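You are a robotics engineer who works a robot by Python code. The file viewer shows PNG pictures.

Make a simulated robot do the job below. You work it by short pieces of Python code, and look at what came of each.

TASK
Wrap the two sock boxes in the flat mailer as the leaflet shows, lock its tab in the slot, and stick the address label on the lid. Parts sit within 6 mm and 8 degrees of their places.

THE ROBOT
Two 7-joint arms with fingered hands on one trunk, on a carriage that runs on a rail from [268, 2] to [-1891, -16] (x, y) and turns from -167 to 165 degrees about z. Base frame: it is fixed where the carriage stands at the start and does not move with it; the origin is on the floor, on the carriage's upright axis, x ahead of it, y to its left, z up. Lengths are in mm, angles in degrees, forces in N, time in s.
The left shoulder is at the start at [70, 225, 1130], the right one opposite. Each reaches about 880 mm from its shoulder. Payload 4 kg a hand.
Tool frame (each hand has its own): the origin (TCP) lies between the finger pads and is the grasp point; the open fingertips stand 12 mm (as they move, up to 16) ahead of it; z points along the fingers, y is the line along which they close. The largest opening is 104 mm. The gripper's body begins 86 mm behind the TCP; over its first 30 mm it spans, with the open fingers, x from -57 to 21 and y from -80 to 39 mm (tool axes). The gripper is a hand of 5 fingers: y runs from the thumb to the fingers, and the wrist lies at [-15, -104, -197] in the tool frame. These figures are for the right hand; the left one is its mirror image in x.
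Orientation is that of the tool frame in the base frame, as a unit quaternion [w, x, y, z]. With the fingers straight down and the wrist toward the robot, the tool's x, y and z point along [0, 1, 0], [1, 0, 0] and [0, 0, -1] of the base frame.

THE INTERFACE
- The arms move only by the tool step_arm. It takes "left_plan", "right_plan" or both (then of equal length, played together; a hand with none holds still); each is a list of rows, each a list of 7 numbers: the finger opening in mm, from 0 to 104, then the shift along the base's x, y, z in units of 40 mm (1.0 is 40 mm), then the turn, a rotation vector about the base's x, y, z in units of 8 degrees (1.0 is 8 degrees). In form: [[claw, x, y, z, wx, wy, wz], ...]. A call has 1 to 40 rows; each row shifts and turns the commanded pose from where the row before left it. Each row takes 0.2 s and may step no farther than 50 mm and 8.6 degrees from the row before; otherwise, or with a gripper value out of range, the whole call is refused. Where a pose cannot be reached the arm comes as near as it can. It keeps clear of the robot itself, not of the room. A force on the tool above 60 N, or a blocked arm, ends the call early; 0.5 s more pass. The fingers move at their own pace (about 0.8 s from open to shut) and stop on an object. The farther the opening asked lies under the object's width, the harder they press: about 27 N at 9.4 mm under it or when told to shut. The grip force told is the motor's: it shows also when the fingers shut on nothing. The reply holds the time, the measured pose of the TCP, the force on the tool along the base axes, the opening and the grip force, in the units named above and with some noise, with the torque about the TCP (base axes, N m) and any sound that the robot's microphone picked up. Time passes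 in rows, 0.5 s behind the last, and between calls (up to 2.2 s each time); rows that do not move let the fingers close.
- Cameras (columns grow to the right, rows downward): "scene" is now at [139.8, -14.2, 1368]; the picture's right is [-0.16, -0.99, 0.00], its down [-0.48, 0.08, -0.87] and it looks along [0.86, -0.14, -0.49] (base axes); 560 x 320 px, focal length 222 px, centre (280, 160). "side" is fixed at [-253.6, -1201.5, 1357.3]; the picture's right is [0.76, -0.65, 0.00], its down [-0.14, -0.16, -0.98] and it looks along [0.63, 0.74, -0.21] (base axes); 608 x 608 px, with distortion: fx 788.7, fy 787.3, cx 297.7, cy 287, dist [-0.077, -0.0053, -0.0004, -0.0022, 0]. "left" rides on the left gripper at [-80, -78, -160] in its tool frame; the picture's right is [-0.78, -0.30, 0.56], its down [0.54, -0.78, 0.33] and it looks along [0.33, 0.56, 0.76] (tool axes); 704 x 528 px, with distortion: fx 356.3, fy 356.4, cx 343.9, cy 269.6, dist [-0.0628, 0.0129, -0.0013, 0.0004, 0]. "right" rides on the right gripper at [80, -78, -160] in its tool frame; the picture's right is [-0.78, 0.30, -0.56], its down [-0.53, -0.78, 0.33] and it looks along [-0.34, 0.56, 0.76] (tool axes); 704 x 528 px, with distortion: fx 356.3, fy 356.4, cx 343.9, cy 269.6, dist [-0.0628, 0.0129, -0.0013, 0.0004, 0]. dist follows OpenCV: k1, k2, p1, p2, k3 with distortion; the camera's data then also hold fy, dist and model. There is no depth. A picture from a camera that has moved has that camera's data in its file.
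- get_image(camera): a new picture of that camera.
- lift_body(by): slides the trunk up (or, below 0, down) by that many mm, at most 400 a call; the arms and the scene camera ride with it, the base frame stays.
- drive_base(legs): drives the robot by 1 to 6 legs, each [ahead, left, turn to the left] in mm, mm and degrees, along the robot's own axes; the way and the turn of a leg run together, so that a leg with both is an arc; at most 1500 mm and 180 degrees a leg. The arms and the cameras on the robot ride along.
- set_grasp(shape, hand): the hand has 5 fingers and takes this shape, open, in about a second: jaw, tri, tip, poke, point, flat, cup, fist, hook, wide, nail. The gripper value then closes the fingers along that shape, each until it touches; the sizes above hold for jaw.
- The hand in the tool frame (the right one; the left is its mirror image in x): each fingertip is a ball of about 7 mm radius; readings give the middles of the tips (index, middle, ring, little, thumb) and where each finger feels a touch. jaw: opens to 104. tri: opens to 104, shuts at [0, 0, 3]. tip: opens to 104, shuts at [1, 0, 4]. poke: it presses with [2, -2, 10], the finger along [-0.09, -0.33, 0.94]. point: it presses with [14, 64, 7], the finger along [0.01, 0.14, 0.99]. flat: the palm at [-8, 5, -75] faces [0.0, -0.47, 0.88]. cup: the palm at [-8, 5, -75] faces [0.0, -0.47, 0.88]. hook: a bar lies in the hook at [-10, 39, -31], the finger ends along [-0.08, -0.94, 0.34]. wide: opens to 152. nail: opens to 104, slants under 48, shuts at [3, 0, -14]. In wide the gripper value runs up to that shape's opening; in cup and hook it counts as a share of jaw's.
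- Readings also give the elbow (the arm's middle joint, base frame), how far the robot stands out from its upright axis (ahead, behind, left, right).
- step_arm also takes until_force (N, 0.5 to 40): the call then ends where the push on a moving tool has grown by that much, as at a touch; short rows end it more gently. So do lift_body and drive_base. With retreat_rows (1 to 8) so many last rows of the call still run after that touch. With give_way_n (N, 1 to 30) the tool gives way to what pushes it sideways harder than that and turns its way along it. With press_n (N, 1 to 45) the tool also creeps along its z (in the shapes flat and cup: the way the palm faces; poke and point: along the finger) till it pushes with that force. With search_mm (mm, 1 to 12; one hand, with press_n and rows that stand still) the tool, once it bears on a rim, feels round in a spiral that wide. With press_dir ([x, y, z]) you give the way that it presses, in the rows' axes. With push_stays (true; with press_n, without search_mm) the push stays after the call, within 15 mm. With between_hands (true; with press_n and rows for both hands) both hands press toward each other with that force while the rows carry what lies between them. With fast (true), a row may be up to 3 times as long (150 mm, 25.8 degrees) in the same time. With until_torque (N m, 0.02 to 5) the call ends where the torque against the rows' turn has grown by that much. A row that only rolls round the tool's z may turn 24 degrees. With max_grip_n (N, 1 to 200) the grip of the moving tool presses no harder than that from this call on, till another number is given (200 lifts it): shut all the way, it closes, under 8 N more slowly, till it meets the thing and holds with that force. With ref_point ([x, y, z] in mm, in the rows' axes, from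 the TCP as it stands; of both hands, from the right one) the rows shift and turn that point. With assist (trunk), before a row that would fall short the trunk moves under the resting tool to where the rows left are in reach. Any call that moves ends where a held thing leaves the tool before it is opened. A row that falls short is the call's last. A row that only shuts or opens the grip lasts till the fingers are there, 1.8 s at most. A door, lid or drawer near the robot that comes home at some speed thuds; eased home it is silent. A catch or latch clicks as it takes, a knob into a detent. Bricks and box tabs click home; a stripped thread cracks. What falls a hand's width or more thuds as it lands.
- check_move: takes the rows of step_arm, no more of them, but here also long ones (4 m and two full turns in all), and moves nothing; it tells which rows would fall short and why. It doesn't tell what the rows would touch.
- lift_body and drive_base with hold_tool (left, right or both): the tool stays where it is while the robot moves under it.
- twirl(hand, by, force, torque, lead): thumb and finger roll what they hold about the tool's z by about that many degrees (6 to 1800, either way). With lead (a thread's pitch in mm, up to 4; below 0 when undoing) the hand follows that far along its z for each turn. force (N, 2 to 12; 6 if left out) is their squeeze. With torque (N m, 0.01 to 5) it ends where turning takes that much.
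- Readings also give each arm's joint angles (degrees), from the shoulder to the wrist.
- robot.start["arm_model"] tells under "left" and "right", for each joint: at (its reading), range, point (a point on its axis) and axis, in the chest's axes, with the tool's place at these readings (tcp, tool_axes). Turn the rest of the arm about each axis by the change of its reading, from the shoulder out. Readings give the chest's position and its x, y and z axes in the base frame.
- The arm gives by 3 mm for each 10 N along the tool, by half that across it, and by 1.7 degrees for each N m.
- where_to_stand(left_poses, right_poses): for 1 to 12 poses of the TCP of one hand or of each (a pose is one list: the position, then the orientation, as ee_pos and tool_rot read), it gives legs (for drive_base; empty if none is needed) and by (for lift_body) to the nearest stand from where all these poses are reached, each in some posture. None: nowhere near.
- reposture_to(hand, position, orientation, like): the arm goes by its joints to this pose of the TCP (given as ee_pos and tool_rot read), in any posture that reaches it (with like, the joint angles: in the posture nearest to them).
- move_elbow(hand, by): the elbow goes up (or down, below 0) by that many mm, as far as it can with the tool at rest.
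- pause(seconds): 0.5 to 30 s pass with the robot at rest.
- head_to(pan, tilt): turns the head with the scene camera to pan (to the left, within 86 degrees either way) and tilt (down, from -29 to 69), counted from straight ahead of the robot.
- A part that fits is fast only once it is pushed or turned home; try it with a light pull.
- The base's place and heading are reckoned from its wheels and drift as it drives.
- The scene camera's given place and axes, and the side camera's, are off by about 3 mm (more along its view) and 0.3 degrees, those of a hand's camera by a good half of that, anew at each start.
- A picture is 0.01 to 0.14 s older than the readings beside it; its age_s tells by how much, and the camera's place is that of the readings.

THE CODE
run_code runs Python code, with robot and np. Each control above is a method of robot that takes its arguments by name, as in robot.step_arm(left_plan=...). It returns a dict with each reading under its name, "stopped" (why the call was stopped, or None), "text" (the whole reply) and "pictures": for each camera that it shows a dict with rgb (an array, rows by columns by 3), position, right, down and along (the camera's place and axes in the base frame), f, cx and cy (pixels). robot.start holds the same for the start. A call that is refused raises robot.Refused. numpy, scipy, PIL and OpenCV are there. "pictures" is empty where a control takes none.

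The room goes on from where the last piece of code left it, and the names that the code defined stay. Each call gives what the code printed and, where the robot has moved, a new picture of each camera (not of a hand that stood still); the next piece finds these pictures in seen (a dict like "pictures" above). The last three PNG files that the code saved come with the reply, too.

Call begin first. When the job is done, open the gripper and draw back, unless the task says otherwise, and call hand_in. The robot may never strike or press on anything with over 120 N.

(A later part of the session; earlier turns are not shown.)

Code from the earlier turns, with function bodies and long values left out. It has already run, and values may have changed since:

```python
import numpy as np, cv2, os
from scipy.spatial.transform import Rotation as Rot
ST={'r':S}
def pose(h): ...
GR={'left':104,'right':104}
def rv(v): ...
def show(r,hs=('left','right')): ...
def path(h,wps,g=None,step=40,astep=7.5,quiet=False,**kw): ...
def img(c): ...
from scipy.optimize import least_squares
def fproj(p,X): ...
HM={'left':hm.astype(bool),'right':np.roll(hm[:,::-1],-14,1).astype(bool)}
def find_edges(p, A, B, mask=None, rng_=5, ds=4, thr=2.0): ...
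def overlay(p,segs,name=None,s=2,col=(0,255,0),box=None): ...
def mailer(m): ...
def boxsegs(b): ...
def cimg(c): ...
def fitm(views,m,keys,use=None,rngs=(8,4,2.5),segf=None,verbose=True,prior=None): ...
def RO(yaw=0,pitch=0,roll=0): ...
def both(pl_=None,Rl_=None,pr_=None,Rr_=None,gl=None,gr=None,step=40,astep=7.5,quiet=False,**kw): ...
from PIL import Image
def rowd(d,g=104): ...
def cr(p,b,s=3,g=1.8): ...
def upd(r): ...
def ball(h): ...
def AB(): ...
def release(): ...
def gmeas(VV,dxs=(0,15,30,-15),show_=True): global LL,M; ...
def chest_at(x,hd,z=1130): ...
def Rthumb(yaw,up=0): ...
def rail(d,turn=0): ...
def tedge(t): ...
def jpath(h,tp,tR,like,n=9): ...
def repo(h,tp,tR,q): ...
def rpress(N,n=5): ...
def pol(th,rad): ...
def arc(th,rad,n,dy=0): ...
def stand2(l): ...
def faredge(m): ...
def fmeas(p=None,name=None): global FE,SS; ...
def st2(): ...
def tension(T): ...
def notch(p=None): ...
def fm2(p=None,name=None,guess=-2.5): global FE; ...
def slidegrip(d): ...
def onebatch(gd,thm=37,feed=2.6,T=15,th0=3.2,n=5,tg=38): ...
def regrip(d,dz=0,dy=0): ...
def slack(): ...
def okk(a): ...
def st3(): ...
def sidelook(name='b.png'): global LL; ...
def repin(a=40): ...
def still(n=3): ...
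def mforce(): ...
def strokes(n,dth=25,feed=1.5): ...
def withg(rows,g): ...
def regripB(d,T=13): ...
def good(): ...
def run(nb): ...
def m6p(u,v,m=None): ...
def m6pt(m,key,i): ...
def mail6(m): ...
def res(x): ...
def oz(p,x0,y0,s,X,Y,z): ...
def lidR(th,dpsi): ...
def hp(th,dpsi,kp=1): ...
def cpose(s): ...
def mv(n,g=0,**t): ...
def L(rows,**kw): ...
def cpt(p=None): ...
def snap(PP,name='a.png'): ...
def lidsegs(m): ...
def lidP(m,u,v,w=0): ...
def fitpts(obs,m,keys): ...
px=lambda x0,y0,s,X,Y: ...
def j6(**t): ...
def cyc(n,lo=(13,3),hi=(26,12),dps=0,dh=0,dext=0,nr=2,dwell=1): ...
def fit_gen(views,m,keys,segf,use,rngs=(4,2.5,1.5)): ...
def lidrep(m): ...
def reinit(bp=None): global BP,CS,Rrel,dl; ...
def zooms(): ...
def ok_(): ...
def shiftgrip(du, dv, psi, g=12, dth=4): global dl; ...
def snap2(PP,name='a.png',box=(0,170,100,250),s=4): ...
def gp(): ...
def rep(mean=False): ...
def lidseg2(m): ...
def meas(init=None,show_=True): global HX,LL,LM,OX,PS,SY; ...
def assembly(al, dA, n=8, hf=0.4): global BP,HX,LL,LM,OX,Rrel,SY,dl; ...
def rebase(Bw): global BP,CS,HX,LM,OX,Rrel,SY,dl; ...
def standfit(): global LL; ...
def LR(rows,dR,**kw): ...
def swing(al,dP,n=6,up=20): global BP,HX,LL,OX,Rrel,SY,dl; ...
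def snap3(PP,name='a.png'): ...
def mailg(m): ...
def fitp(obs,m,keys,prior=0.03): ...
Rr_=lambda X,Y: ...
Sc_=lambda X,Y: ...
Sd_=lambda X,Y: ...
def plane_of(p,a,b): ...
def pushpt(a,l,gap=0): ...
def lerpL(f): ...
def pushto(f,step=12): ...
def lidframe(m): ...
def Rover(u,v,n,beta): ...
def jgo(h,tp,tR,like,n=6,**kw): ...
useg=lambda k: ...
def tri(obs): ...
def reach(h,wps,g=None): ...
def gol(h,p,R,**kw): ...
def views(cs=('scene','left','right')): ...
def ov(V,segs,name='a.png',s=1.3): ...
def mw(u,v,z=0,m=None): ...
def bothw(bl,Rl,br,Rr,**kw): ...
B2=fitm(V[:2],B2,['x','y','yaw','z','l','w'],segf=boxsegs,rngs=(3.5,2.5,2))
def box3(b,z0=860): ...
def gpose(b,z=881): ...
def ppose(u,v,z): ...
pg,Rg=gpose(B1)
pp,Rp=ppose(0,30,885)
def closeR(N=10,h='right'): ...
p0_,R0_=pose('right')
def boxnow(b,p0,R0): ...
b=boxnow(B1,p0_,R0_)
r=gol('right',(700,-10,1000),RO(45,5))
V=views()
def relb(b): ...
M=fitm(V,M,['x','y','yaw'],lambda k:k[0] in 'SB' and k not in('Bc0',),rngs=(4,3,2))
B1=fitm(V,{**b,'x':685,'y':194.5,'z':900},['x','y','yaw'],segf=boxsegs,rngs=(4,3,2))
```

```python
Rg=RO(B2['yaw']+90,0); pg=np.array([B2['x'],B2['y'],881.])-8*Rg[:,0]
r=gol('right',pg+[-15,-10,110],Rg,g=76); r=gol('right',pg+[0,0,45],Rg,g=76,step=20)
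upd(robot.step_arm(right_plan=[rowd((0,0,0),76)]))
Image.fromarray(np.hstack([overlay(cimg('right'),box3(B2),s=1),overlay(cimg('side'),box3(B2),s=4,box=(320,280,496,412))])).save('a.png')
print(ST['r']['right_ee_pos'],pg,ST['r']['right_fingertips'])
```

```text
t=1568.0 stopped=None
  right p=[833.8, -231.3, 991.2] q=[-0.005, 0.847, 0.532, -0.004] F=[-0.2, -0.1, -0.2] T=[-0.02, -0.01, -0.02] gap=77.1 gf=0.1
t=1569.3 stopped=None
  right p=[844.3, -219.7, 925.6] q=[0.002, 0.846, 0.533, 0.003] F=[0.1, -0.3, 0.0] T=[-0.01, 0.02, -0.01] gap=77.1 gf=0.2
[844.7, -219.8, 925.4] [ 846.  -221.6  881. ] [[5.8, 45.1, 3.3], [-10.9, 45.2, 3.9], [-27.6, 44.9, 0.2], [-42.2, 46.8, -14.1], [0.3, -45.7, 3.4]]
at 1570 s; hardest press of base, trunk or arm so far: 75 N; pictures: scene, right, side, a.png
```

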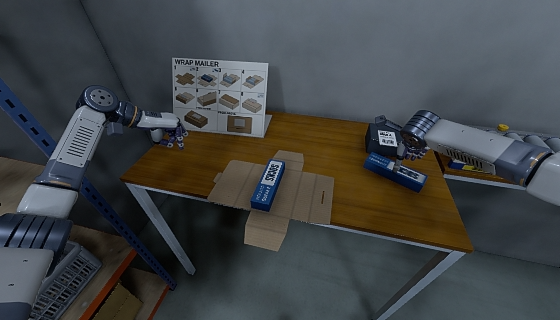

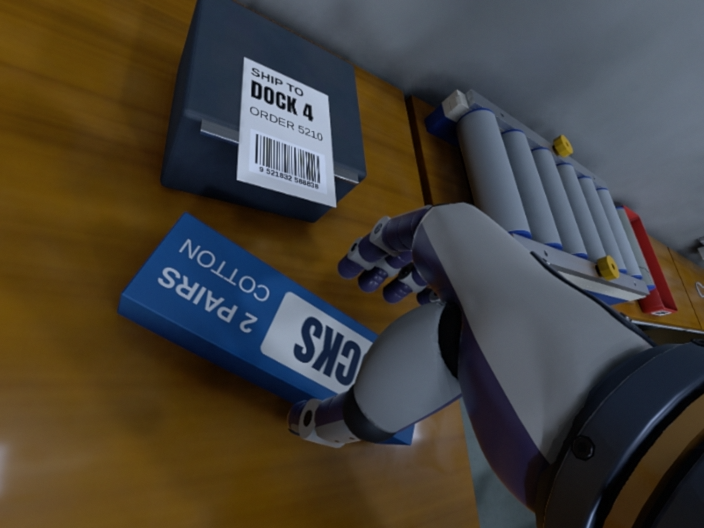

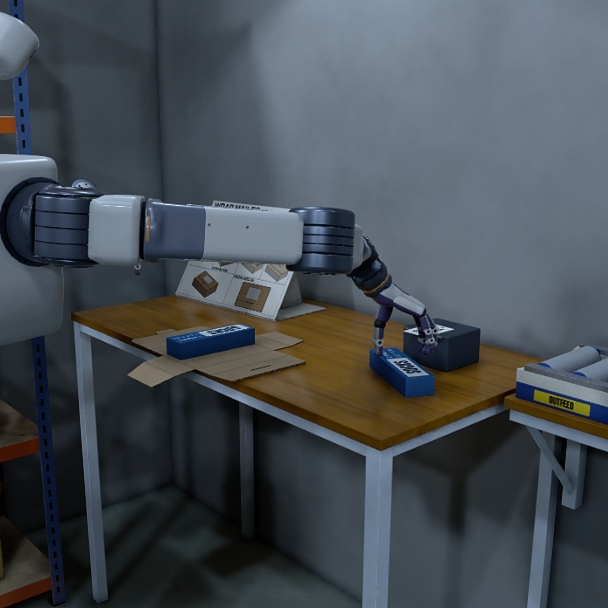

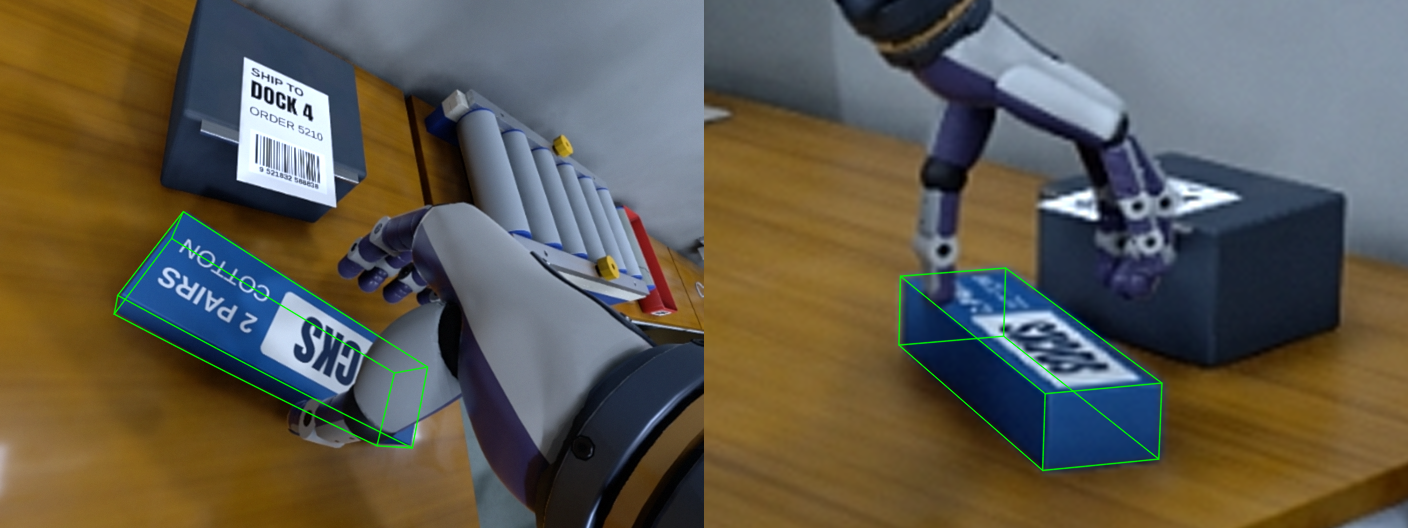

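```python
LABV=[cimg('right')]
r=gol('right',pg+[1,0,0],Rg,g=76,step=12)
closeR(); p0_,R0_=pose('right')
r=path('right',[(pg+[-8,0,10],Rg),(pg+[-45,0,25],Rg),(pg+[-70,10,90],Rg)],step=15)
assert r['right_finger_force']>5
Rp=RO(M['yaw']+90,0); pp=mw(0,-57,25)-8*Rp[:,0]
w=[(np.array([730,-40,970.]),RO(40,0)),(pp+[0,-10,70],Rp),(pp+[0,0,14],Rp)]
assert reach('right',w)
r=path('right',w,step=25,astep=6); print(r['right_joint angles'])
upd(robot.step_arm(right_plan=[rowd((0,0,0),45)]*2))
b=boxnow(B2,p0_,R0_); relb(b)
V=views(); ov(V[1:],box3(b,b['z']-37)+box3(B1,863))
```

```text
t=1570.8 stopped=None
  right p=[847.4, -222.9, 881.1] q=[0.001, 0.846, 0.533, 0.0] F=[0.1, 0.2, -0.2] T=[-0.01, 0.0, 0.04] gap=77.1 gf=0.0
t=1572.9 stopped=None
  right p=[847.3, -223.0, 881.1] q=[0.001, 0.846, 0.533, 0.001] F=[0.6, 0.2, 0.0] T=[0.01, -0.03, 0.0] gap=52.7 gf=10.1
  right_touch: [[5.4, 29.8, 3.9], [-10.8, 29.5, 4.1], [-28.2, 29.3, -0.5], [-40.8, 28.9, -12.6], [1.2, -27.1, 2.8]]
t=1575.2 stopped=None
  right p=[776.4, -210.8, 971.1] q=[-0.001, 0.848, 0.53, -0.005] F=[0.0, 0.1, -1.1] T=[-0.05, 0.01, -0.01] gap=52.2 gf=9.6
  right_touch: [[6.1, 30.1, 4.2], [-10.9, 29.8, 3.6], [-27.3, 29.3, -0.3], [-41.4, 28.4, -11.9], [-0.8, -27.7, 2.6]]
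t=1580.3 stopped=None
  right p=[691.9, 107.4, 899.7] q=[-0.002, 0.002, 1.0, 0.0] F=[0.5, -0.2, -1.8] T=[0.0, 0.01, 0.0] gap=52.2 gf=10.1
  right_touch: [[6.2, 29.5, 4.6], [-11.1, 30.0, 3.9], [-27.6, 29.0, 0.4], [-42.4, 28.6, -12.7], [-0.2, -28.0, 3.3]]
[76.8, 23.3, -89.0, 70.0, 103.7, -51.5, -40.7]
  on base u -2.2 v -59.4 yaw -0.4
at 1581 s; hardest press of base, trunk or arm so far: 75 N; pictures: scene, right, side, a.png
```

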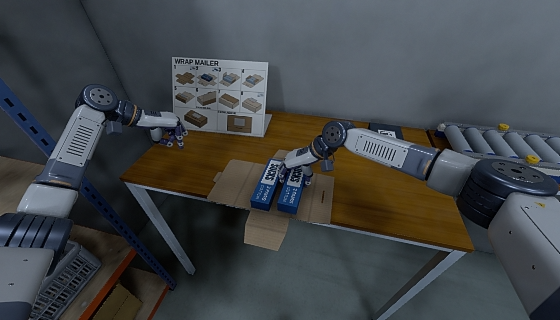

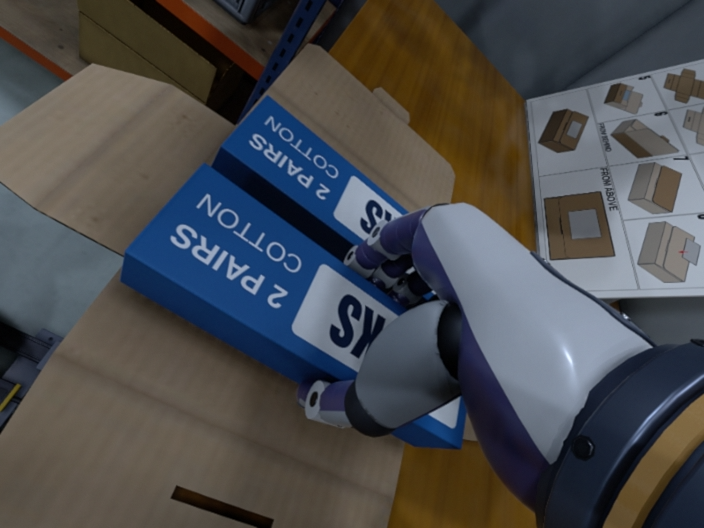

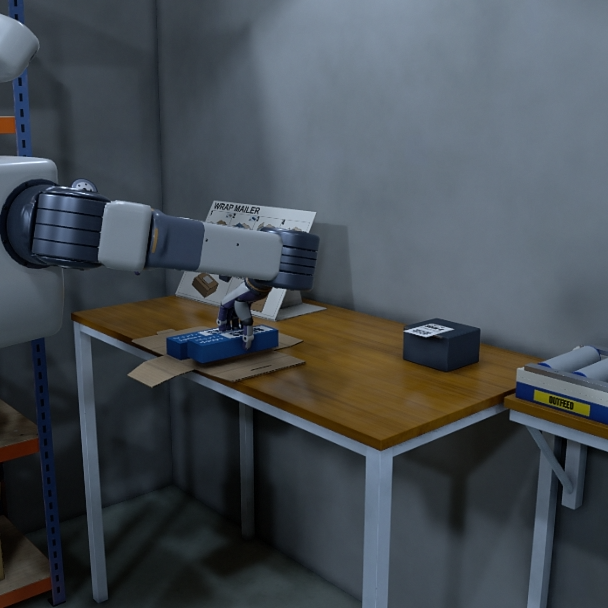

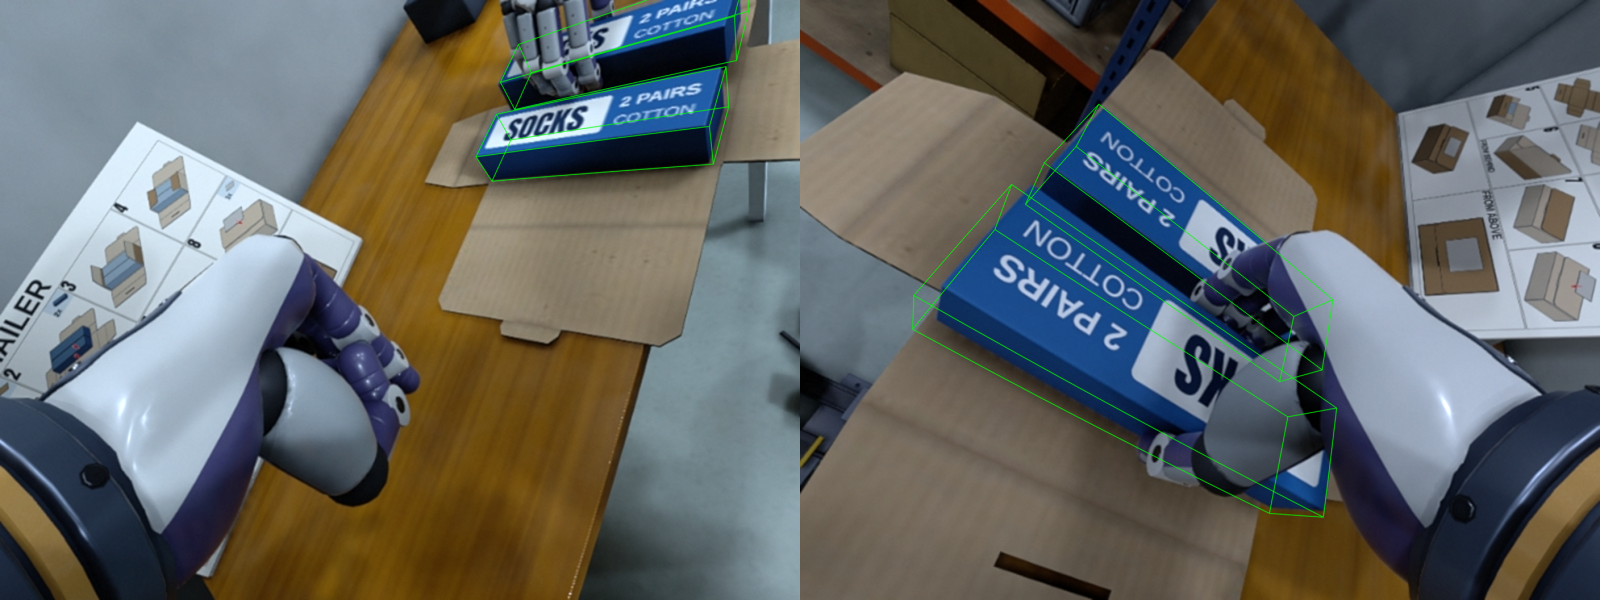

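```python
r=upd(robot.step_arm(right_plan=[rowd((0,0,-1.5),45)]*10,until_force=5)); show(r,('right',))
upd(robot.step_arm(right_plan=[rowd((0,0,0),60),rowd((0,0,0),66),rowd((0,0,0),66),rowd((0,0,0),66)])); GR['right']=66; print(ST['r']['right_fingertips'],ST['r']['right_finger_gap'])
upd(robot.step_arm(right_plan=[rowd((0,0,8),66)]*3+[rowd((0,0,20),66)]*2))
r=gol('right',(700,-10,1000),RO(45,5),quiet=True)
upd(robot.set_grasp(shape='poke',hand='right')); GR['right']=104
V=views()
M=fitm(V,M,['x','y','yaw'],lambda k:k[0] in 'SB' and k not in('Bc0','Sc0'),rngs=(4,3,2))
B1=fitm(V,B1,['x','y','yaw'],segf=boxsegs,rngs=(4,3,2)); relb(B1)
B2=fitm(V,{**b,'x':b['x']+3,'z':900},['x','y','yaw'],segf=boxsegs,rngs=(6,4,3,2)); relb(B2)
ov(V[1:],box3(B1,863)+box3(B2,863)+list(mailer(M).values()))
```

```text
t=1583.2 stopped=None
  right p=[693.4, 105.8, 884.6] q=[-0.002, 0.002, 1.0, 0.001] F=[0.4, -1.1, -0.6] T=[0.02, -0.02, -0.02] gap=52.3 gf=9.9
  right_touch: [[6.1, 29.9, 4.5], [-10.7, 30.0, 4.0], [-28.0, 29.9, 0.3], [-43.2, 28.9, -11.6], [0.1, -27.4, 2.7]]
[[5.6, 39.8, 4.4], [-10.8, 43.0, 3.4], [-28.0, 40.7, -0.1], [-42.6, 41.3, -12.0], [-0.8, -41.2, 3.0]] 68.5
{'x': 686.1, 'y': 164.8, 'yaw': 0.2} n 410 med 0.55
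{'x': 687.1, 'y': 195.6, 'yaw': -1.9} n 170 med 0.51
  on base u 1.1 v 30.8 yaw -2.0
{'x': 687.9, 'y': 103.0, 'yaw': -0.8} n 131 med 0.54
  on base u 1.6 v -61.8 yaw -1.0
at 1590 s; hardest press of base, trunk or arm so far: 75 N; pictures: scene, right, side, a.png
```

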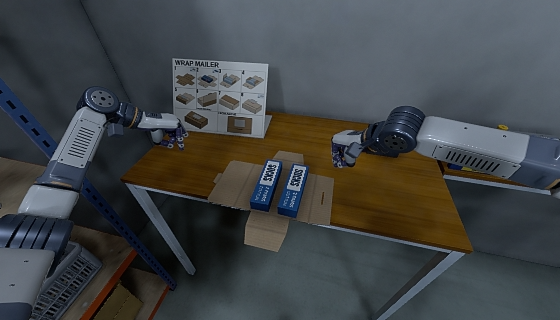

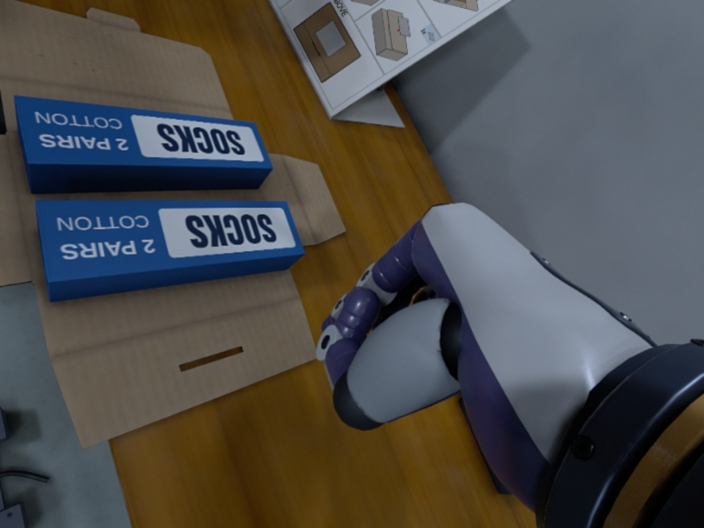

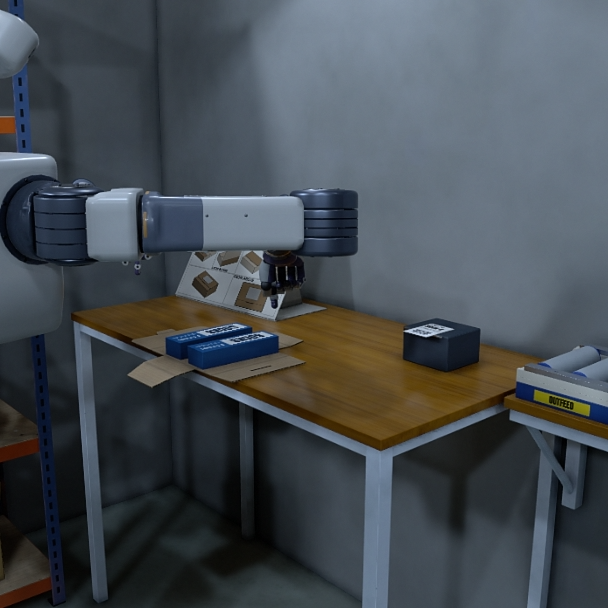

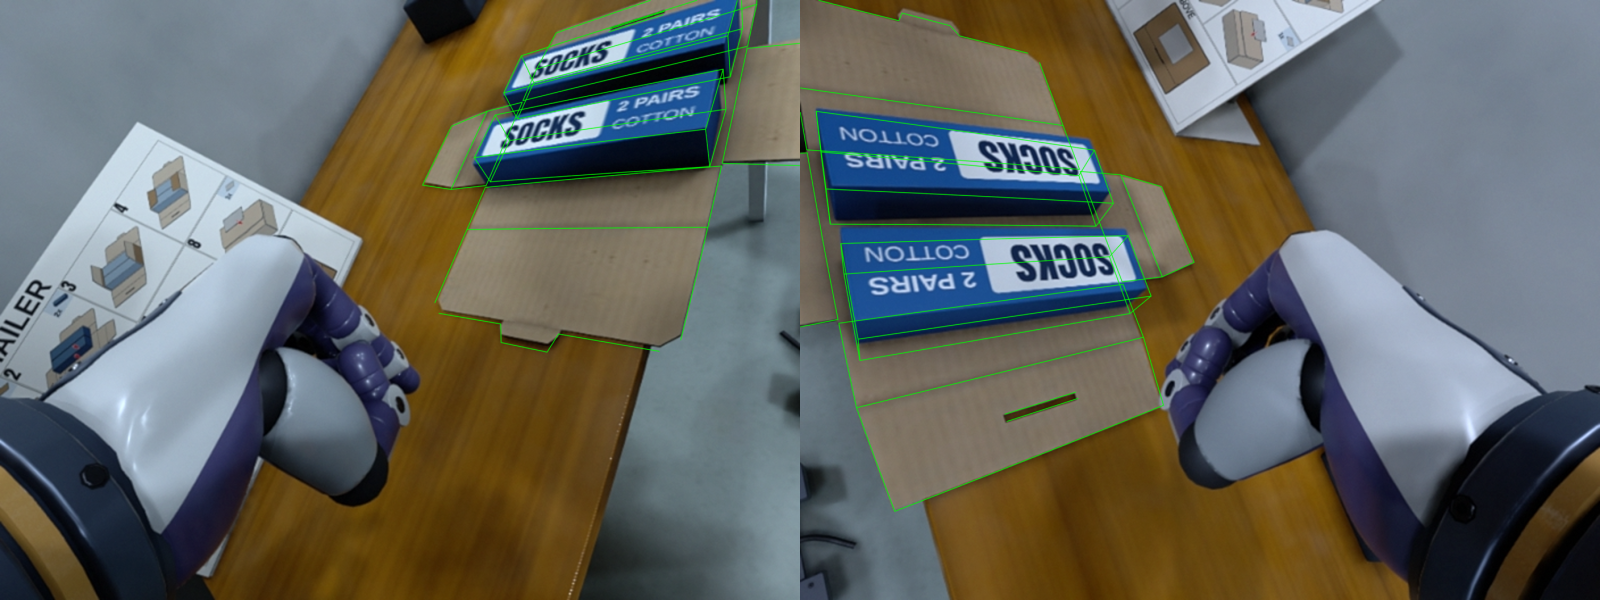

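```python
from scipy.ndimage import binary_fill_holes
def bluepic(p):
    f=p['rgb'].astype('f4'); bl=(f[...,2]-f[...,0])/(f.sum(2)+25); m=cv2.morphologyEx((bl>0.16).astype('u1'),cv2.MORPH_CLOSE,np.ones((3,3),'u1'))
    fl=cv2.erode(binary_fill_holes(m).astype('u1'),np.ones((3,3),'u1'))>0
    g=np.clip((bl+0.12)/0.42,0,1); g[fl]=1; return {**p,'rgb':np.repeat((g*200)[...,None],3,2)}
def corners(b,z0=863): return np.array([s[0] for s in boxsegs(b).values()]+[s[0] for s in boxsegs({**b,'z':z0}).values()])
def fitboxes(V,bs,rngs=(10,6,3,2)):
    bs=[dict(b) for b in bs]; VV=[(h,bluepic(p)) for h,p in V]
    for rg in rngs:
        obs=[]
        for h,p in VV:
            UV=[fproj(p,corners(b)).astype('f4') for b in bs]; H=[cv2.convexHull(u,returnPoints=False)[:,0] for u in UV]
            for i,b in enumerate(bs):
                C=corners(b)
                for a,c in zip(H[i],np.roll(H[i],-1)):
                    t,uv,nn=find_edges(p,C[a],C[c],HM.get(h),rg,ds=4,thr=15)
                    kp=np.array([all(cv2.pointPolygonTest(UV[j][H[j]],tuple(map(float,q)),True)<-2 for j in range(len(bs)) if j!=i) for q in uv],bool)
                    if kp.sum(): obs.append((p,i,a,c,t[kp],uv[kp],nn[kp]))
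        x0=np.array([[b[k] for k in('x','y','yaw')] for b in bs]).ravel()
        def res(x):
            Cs=[corners({**b,**dict(zip(('x','y','yaw'),x[3*i:3*i+3]))}) for i,b in enumerate(bs)]
            return np.concatenate([((fproj(p,Cs[i][a]+t[:,None]*(Cs[i][c]-Cs[i][a]))-uv)*nn).sum(1) for p,i,a,c,t,uv,nn in obs]+[(x-x0)*0.02])
        s=least_squares(res,x0,loss='cauchy',f_scale=max(.7,rg/3))
        for i,b in enumerate(bs): b.update(zip(('x','y','yaw'),map(float,s.x[3*i:3*i+3])))
    print('  n',len(s.fun),'med',np.median(abs(s.fun)).round(2)); [relb(b) for b in bs]; return bs
B1,B2=fitboxes(V,[B1,B2])
RLs,RRs=RO(-70,35),RO(70,35)
bothw(mw(0,95,90),RLs,mw(0,-115,90),RRs)
bothw(mw(0,85,20),RLs,mw(0,-108,20),RRs,step=20)
bothw(mw(0,66.5,20),RLs,mw(0,-66.5,20),RRs,step=4)
bothw(mw(0,66,20),RLs,mw(0,-66,20),RRs,step=4); print(ball('left'),ball('right'),ST['r']['left_touch'],ST['r']['right_touch'])
bothw(mw(0,90,30),RLs,mw(0,-90,30),RRs,step=15)
r=both((680,390,1000),RO(-40,8),(690,-40,1000),RO(45,8),quiet=True); upd(robot.pause(seconds=0.5))
V=views()
M=fitm(V,M,['x','y','yaw'],lambda k:k[0] in 'SB' and k not in('Bc0','Sc0'),rngs=(4,3,2))
c=mw(0,-30); B2.update(x=c[0],y=c[1]); B1,B2=fitboxes(V,[B1,B2])
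ov(V[1:],box3(B1,863)+box3(B2,863)+list(mailer(M).values()))
```

```text
n 594 med 0.54
  on base u 2.5 v 38.4 yaw 0.8
  on base u 1.9 v -52.9 yaw -2.1
  t1592.5 None L[688.6, 261.4, 953.7] F[-0.1, -0.3, -0.6] | R[686.4, 48.4, 953.8] F[0.0, -0.5, 0.3] tip[3.5, 1.4, 3.4] j2 49
  t1593.8 None L[686.5, 252.7, 884.6] F[-0.3, -0.2, 0.0] | R[687.6, 53.1, 881.4] F[-0.4, 0.1, -0.3] tip[3.5, 1.4, 3.4] j2 43
  t1596.4 None L[686.7, 234.3, 881.5] F[-0.4, 0.4, -0.7] | R[688.8, 97.4, 883.5] F[0.3, -0.8, -0.4] tip[1.5, -0.4, 2.7] j2 38
  t1597.2 None L[687.3, 232.7, 882.1] F[0.3, 0.1, 0.8] | R[686.5, 95.8, 880.6] F[-0.3, 0.0, 0.1] tip[3.0, -1.5, 1.5] j2 38
[686.3 230.4 879.7] [683.5  96.5 878.5] [[-6.5, 2.1, 2.9], [12.0, 1.3, 3.8], [26.9, 1.2, 1.4], None, [-1.5, -1.2, 1.7]] [[4.8, 7.7, 3.9], None, None, None, None]
  t1598.2 None L[687.5, 257.3, 892.9] F[0.0, 0.9, -0.7] | R[686.2, 72.2, 893.6] F[0.5, -0.6, 1.2] tip[2.9, 1.3, 2.9] j2 41
{'x': 686.5, 'y': 164.8, 'yaw': 0.3} n 468 med 0.55
  n 389 med 0.31
  on base u 2.6 v 29.7 yaw 0.9
  on base u 2.7 v -26.1 yaw 0.8
at 1601 s; hardest press of base, trunk or arm so far: 75 N; pictures: scene, right, left, side, a.png
```

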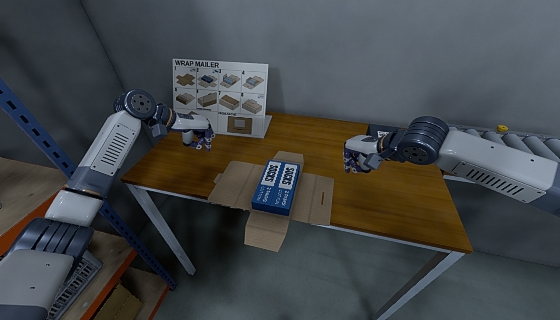

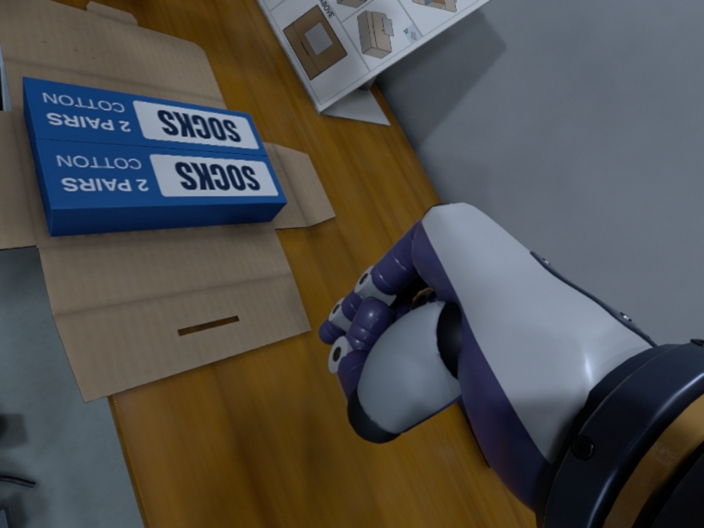

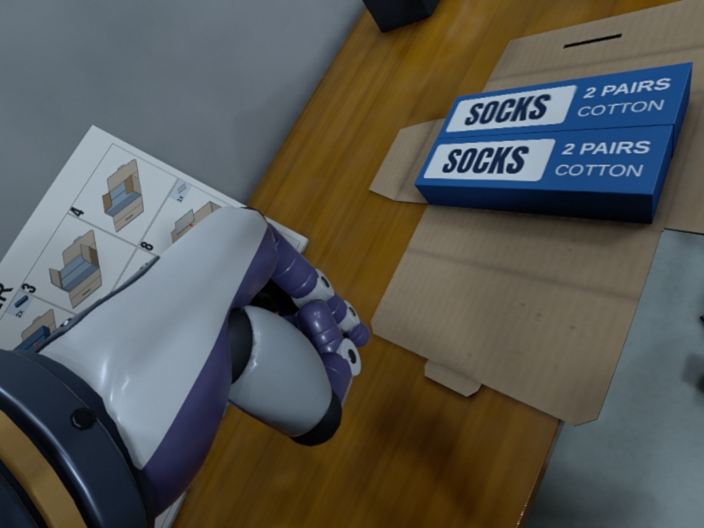

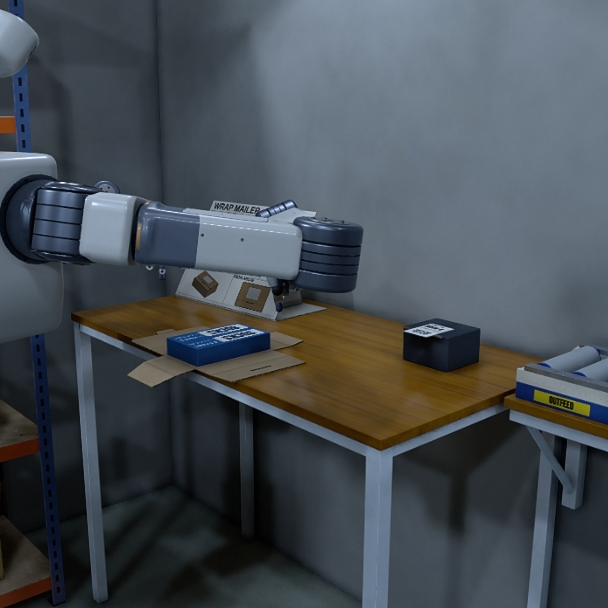

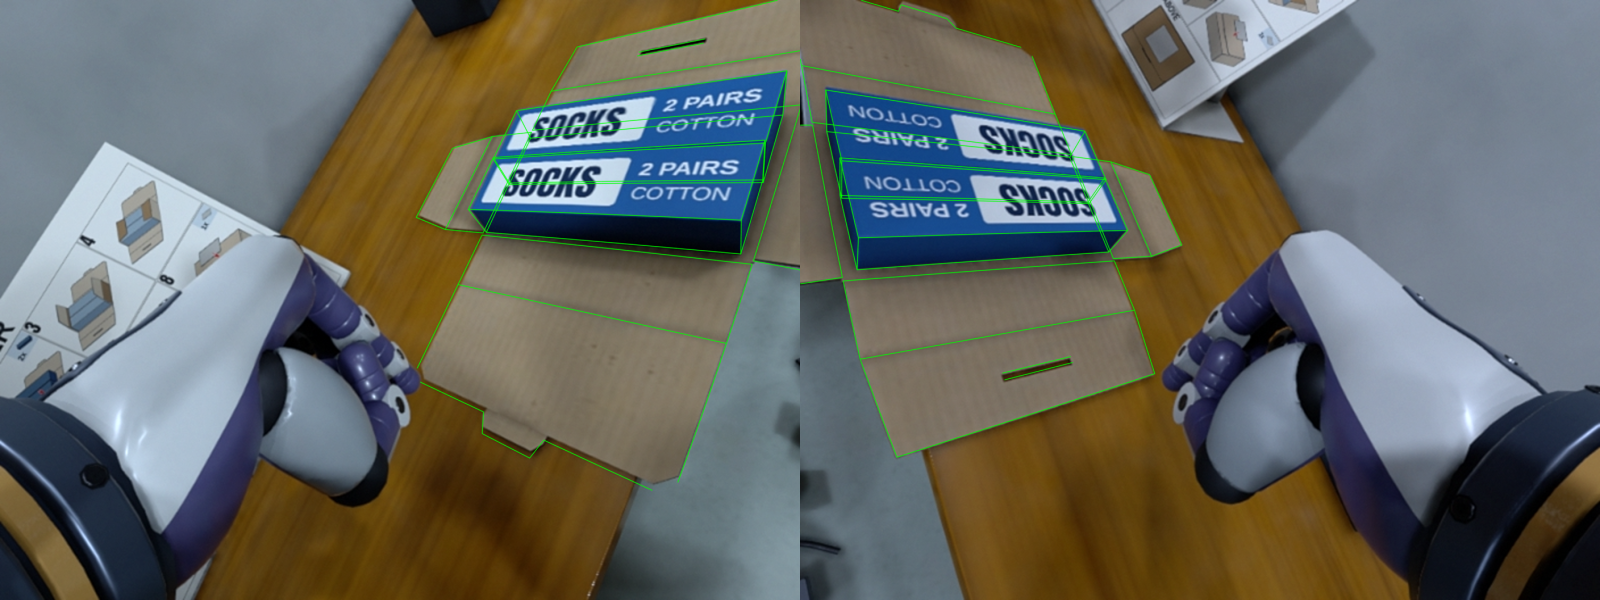

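```python
V=views()
ov(V,list(mailer(M).values())+box3(B1,863)+box3(B2,863))
ps=img('side'); Image.fromarray(ps['rgb']).save('b.png')
Image.fromarray(cv2.resize(V[0][1]['rgb'],None,fx=2.5,fy=2.5,interpolation=cv2.INTER_CUBIC)).save('c.png')
```

```text
at 1601 s; hardest press of base, trunk or arm so far: 75 N; pictures: a.png, b.png, c.png
```

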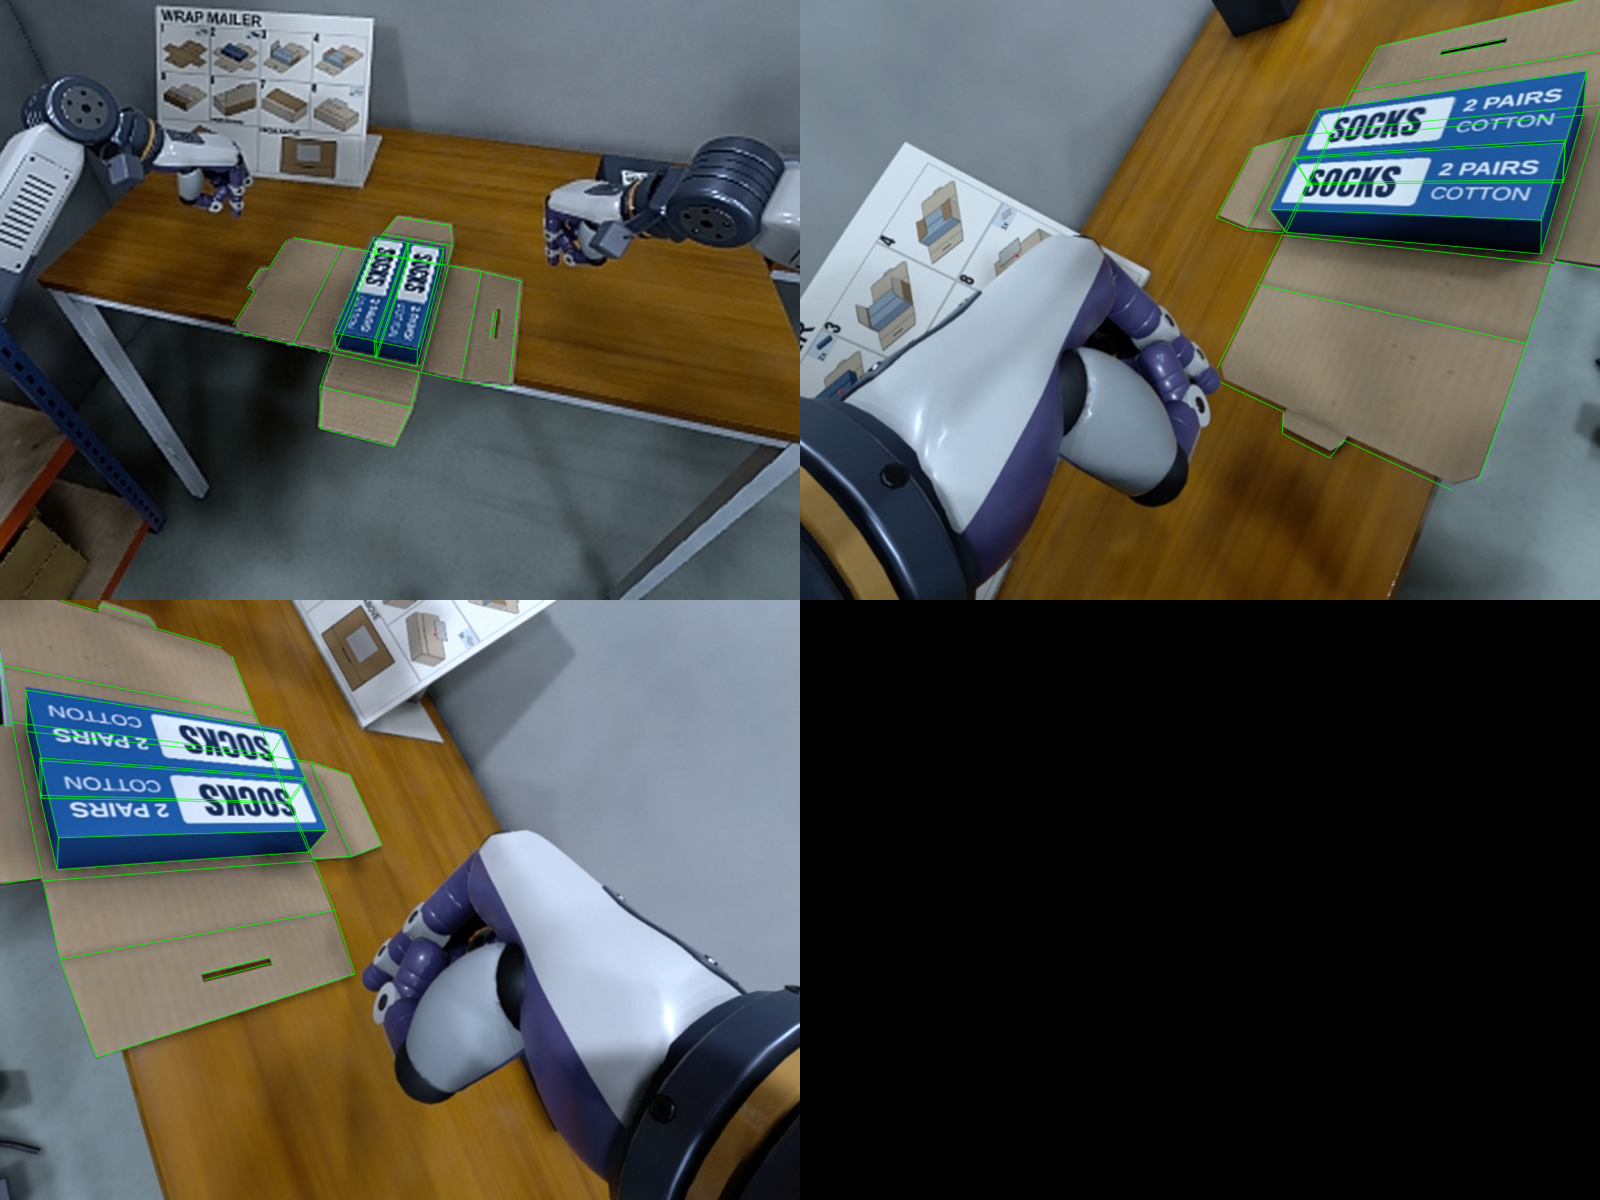

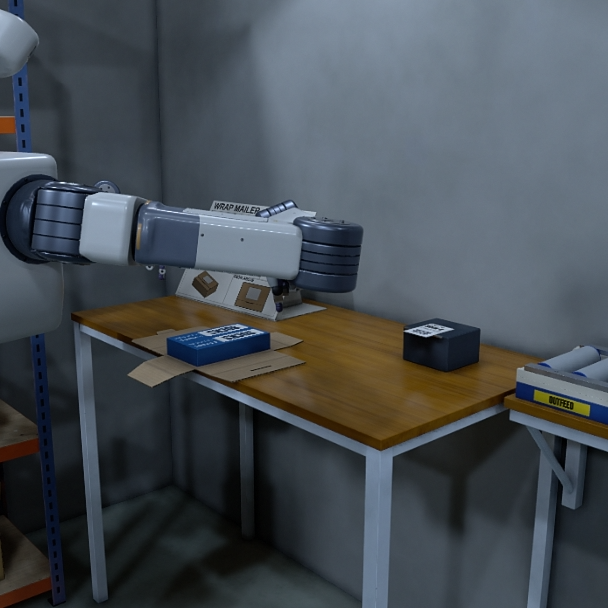

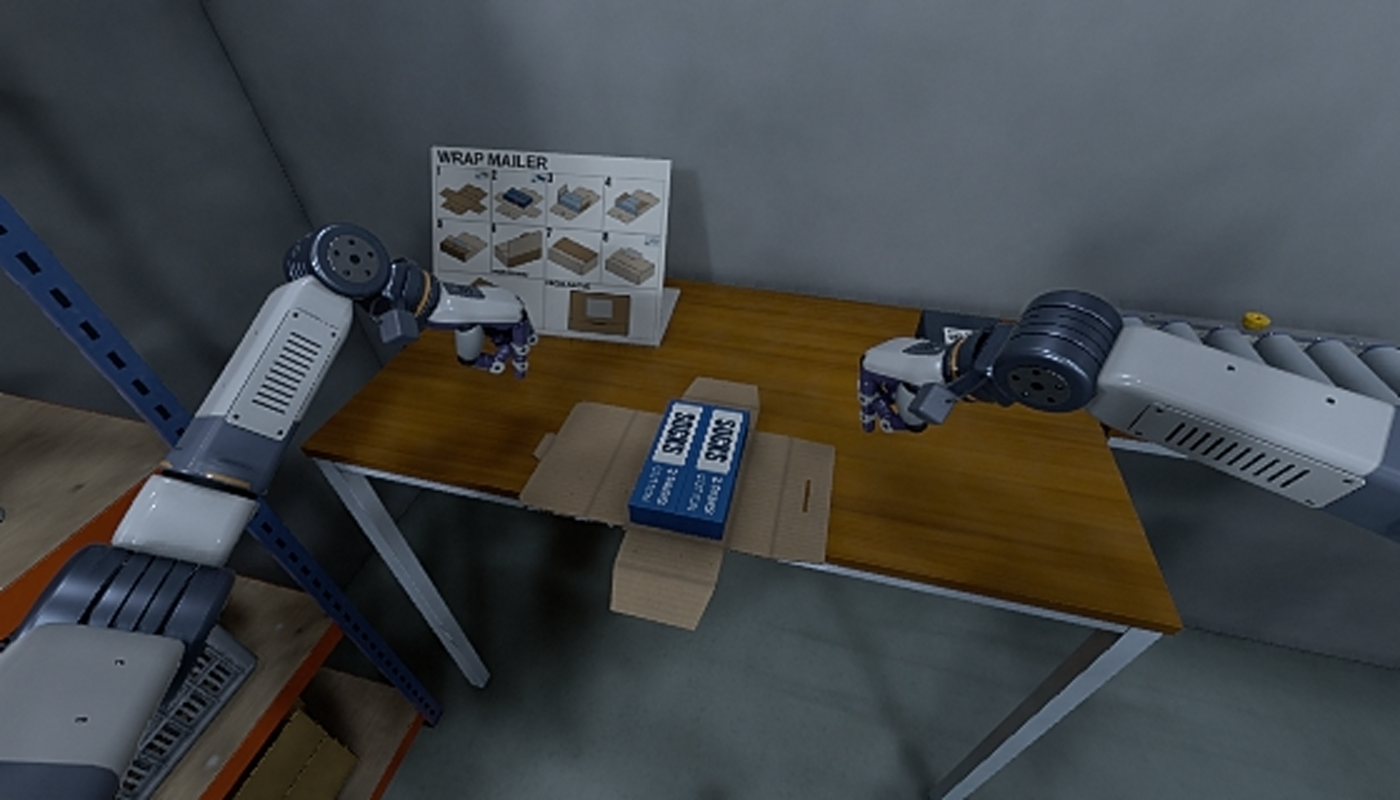

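```python
r=upd(robot.set_grasp(shape='flat',hand='right')); print(r['right_fingertips'], r['right_finger_gap'])
V=views(('scene','right'))
ps=img('side')
Image.fromarray(np.hstack([cv2.resize(V[1][1]['rgb'],(800,600)),cv2.resize(cr(V[0][1],(300,70,540,250),3,1.3),(800,600))])).save('a.png')
m=fitm(views()+[('side',ps)],{**M,'aT':15},['aN','aN2'],use=lambda k:k[0]=='N')
Image.fromarray(overlay(ps,list(mailer(m).values())+box3(B1,863)+box3(B2,863),s=5,box=(110,300,320,410))).save('b.png')
```

```text
[[11.8, 94.0, -22.3], [-10.4, 100.0, -12.5], [-32.1, 88.6, -15.1], [-56.1, 67.1, -28.6], [42.5, 53.8, -46.1]] 0.0
{'aN': -11.8, 'aN2': -4.1} n 217 med 0.74
at 1601 s; hardest press of base, trunk or arm so far: 75 N; pictures: scene, side, a.png, b.png
```

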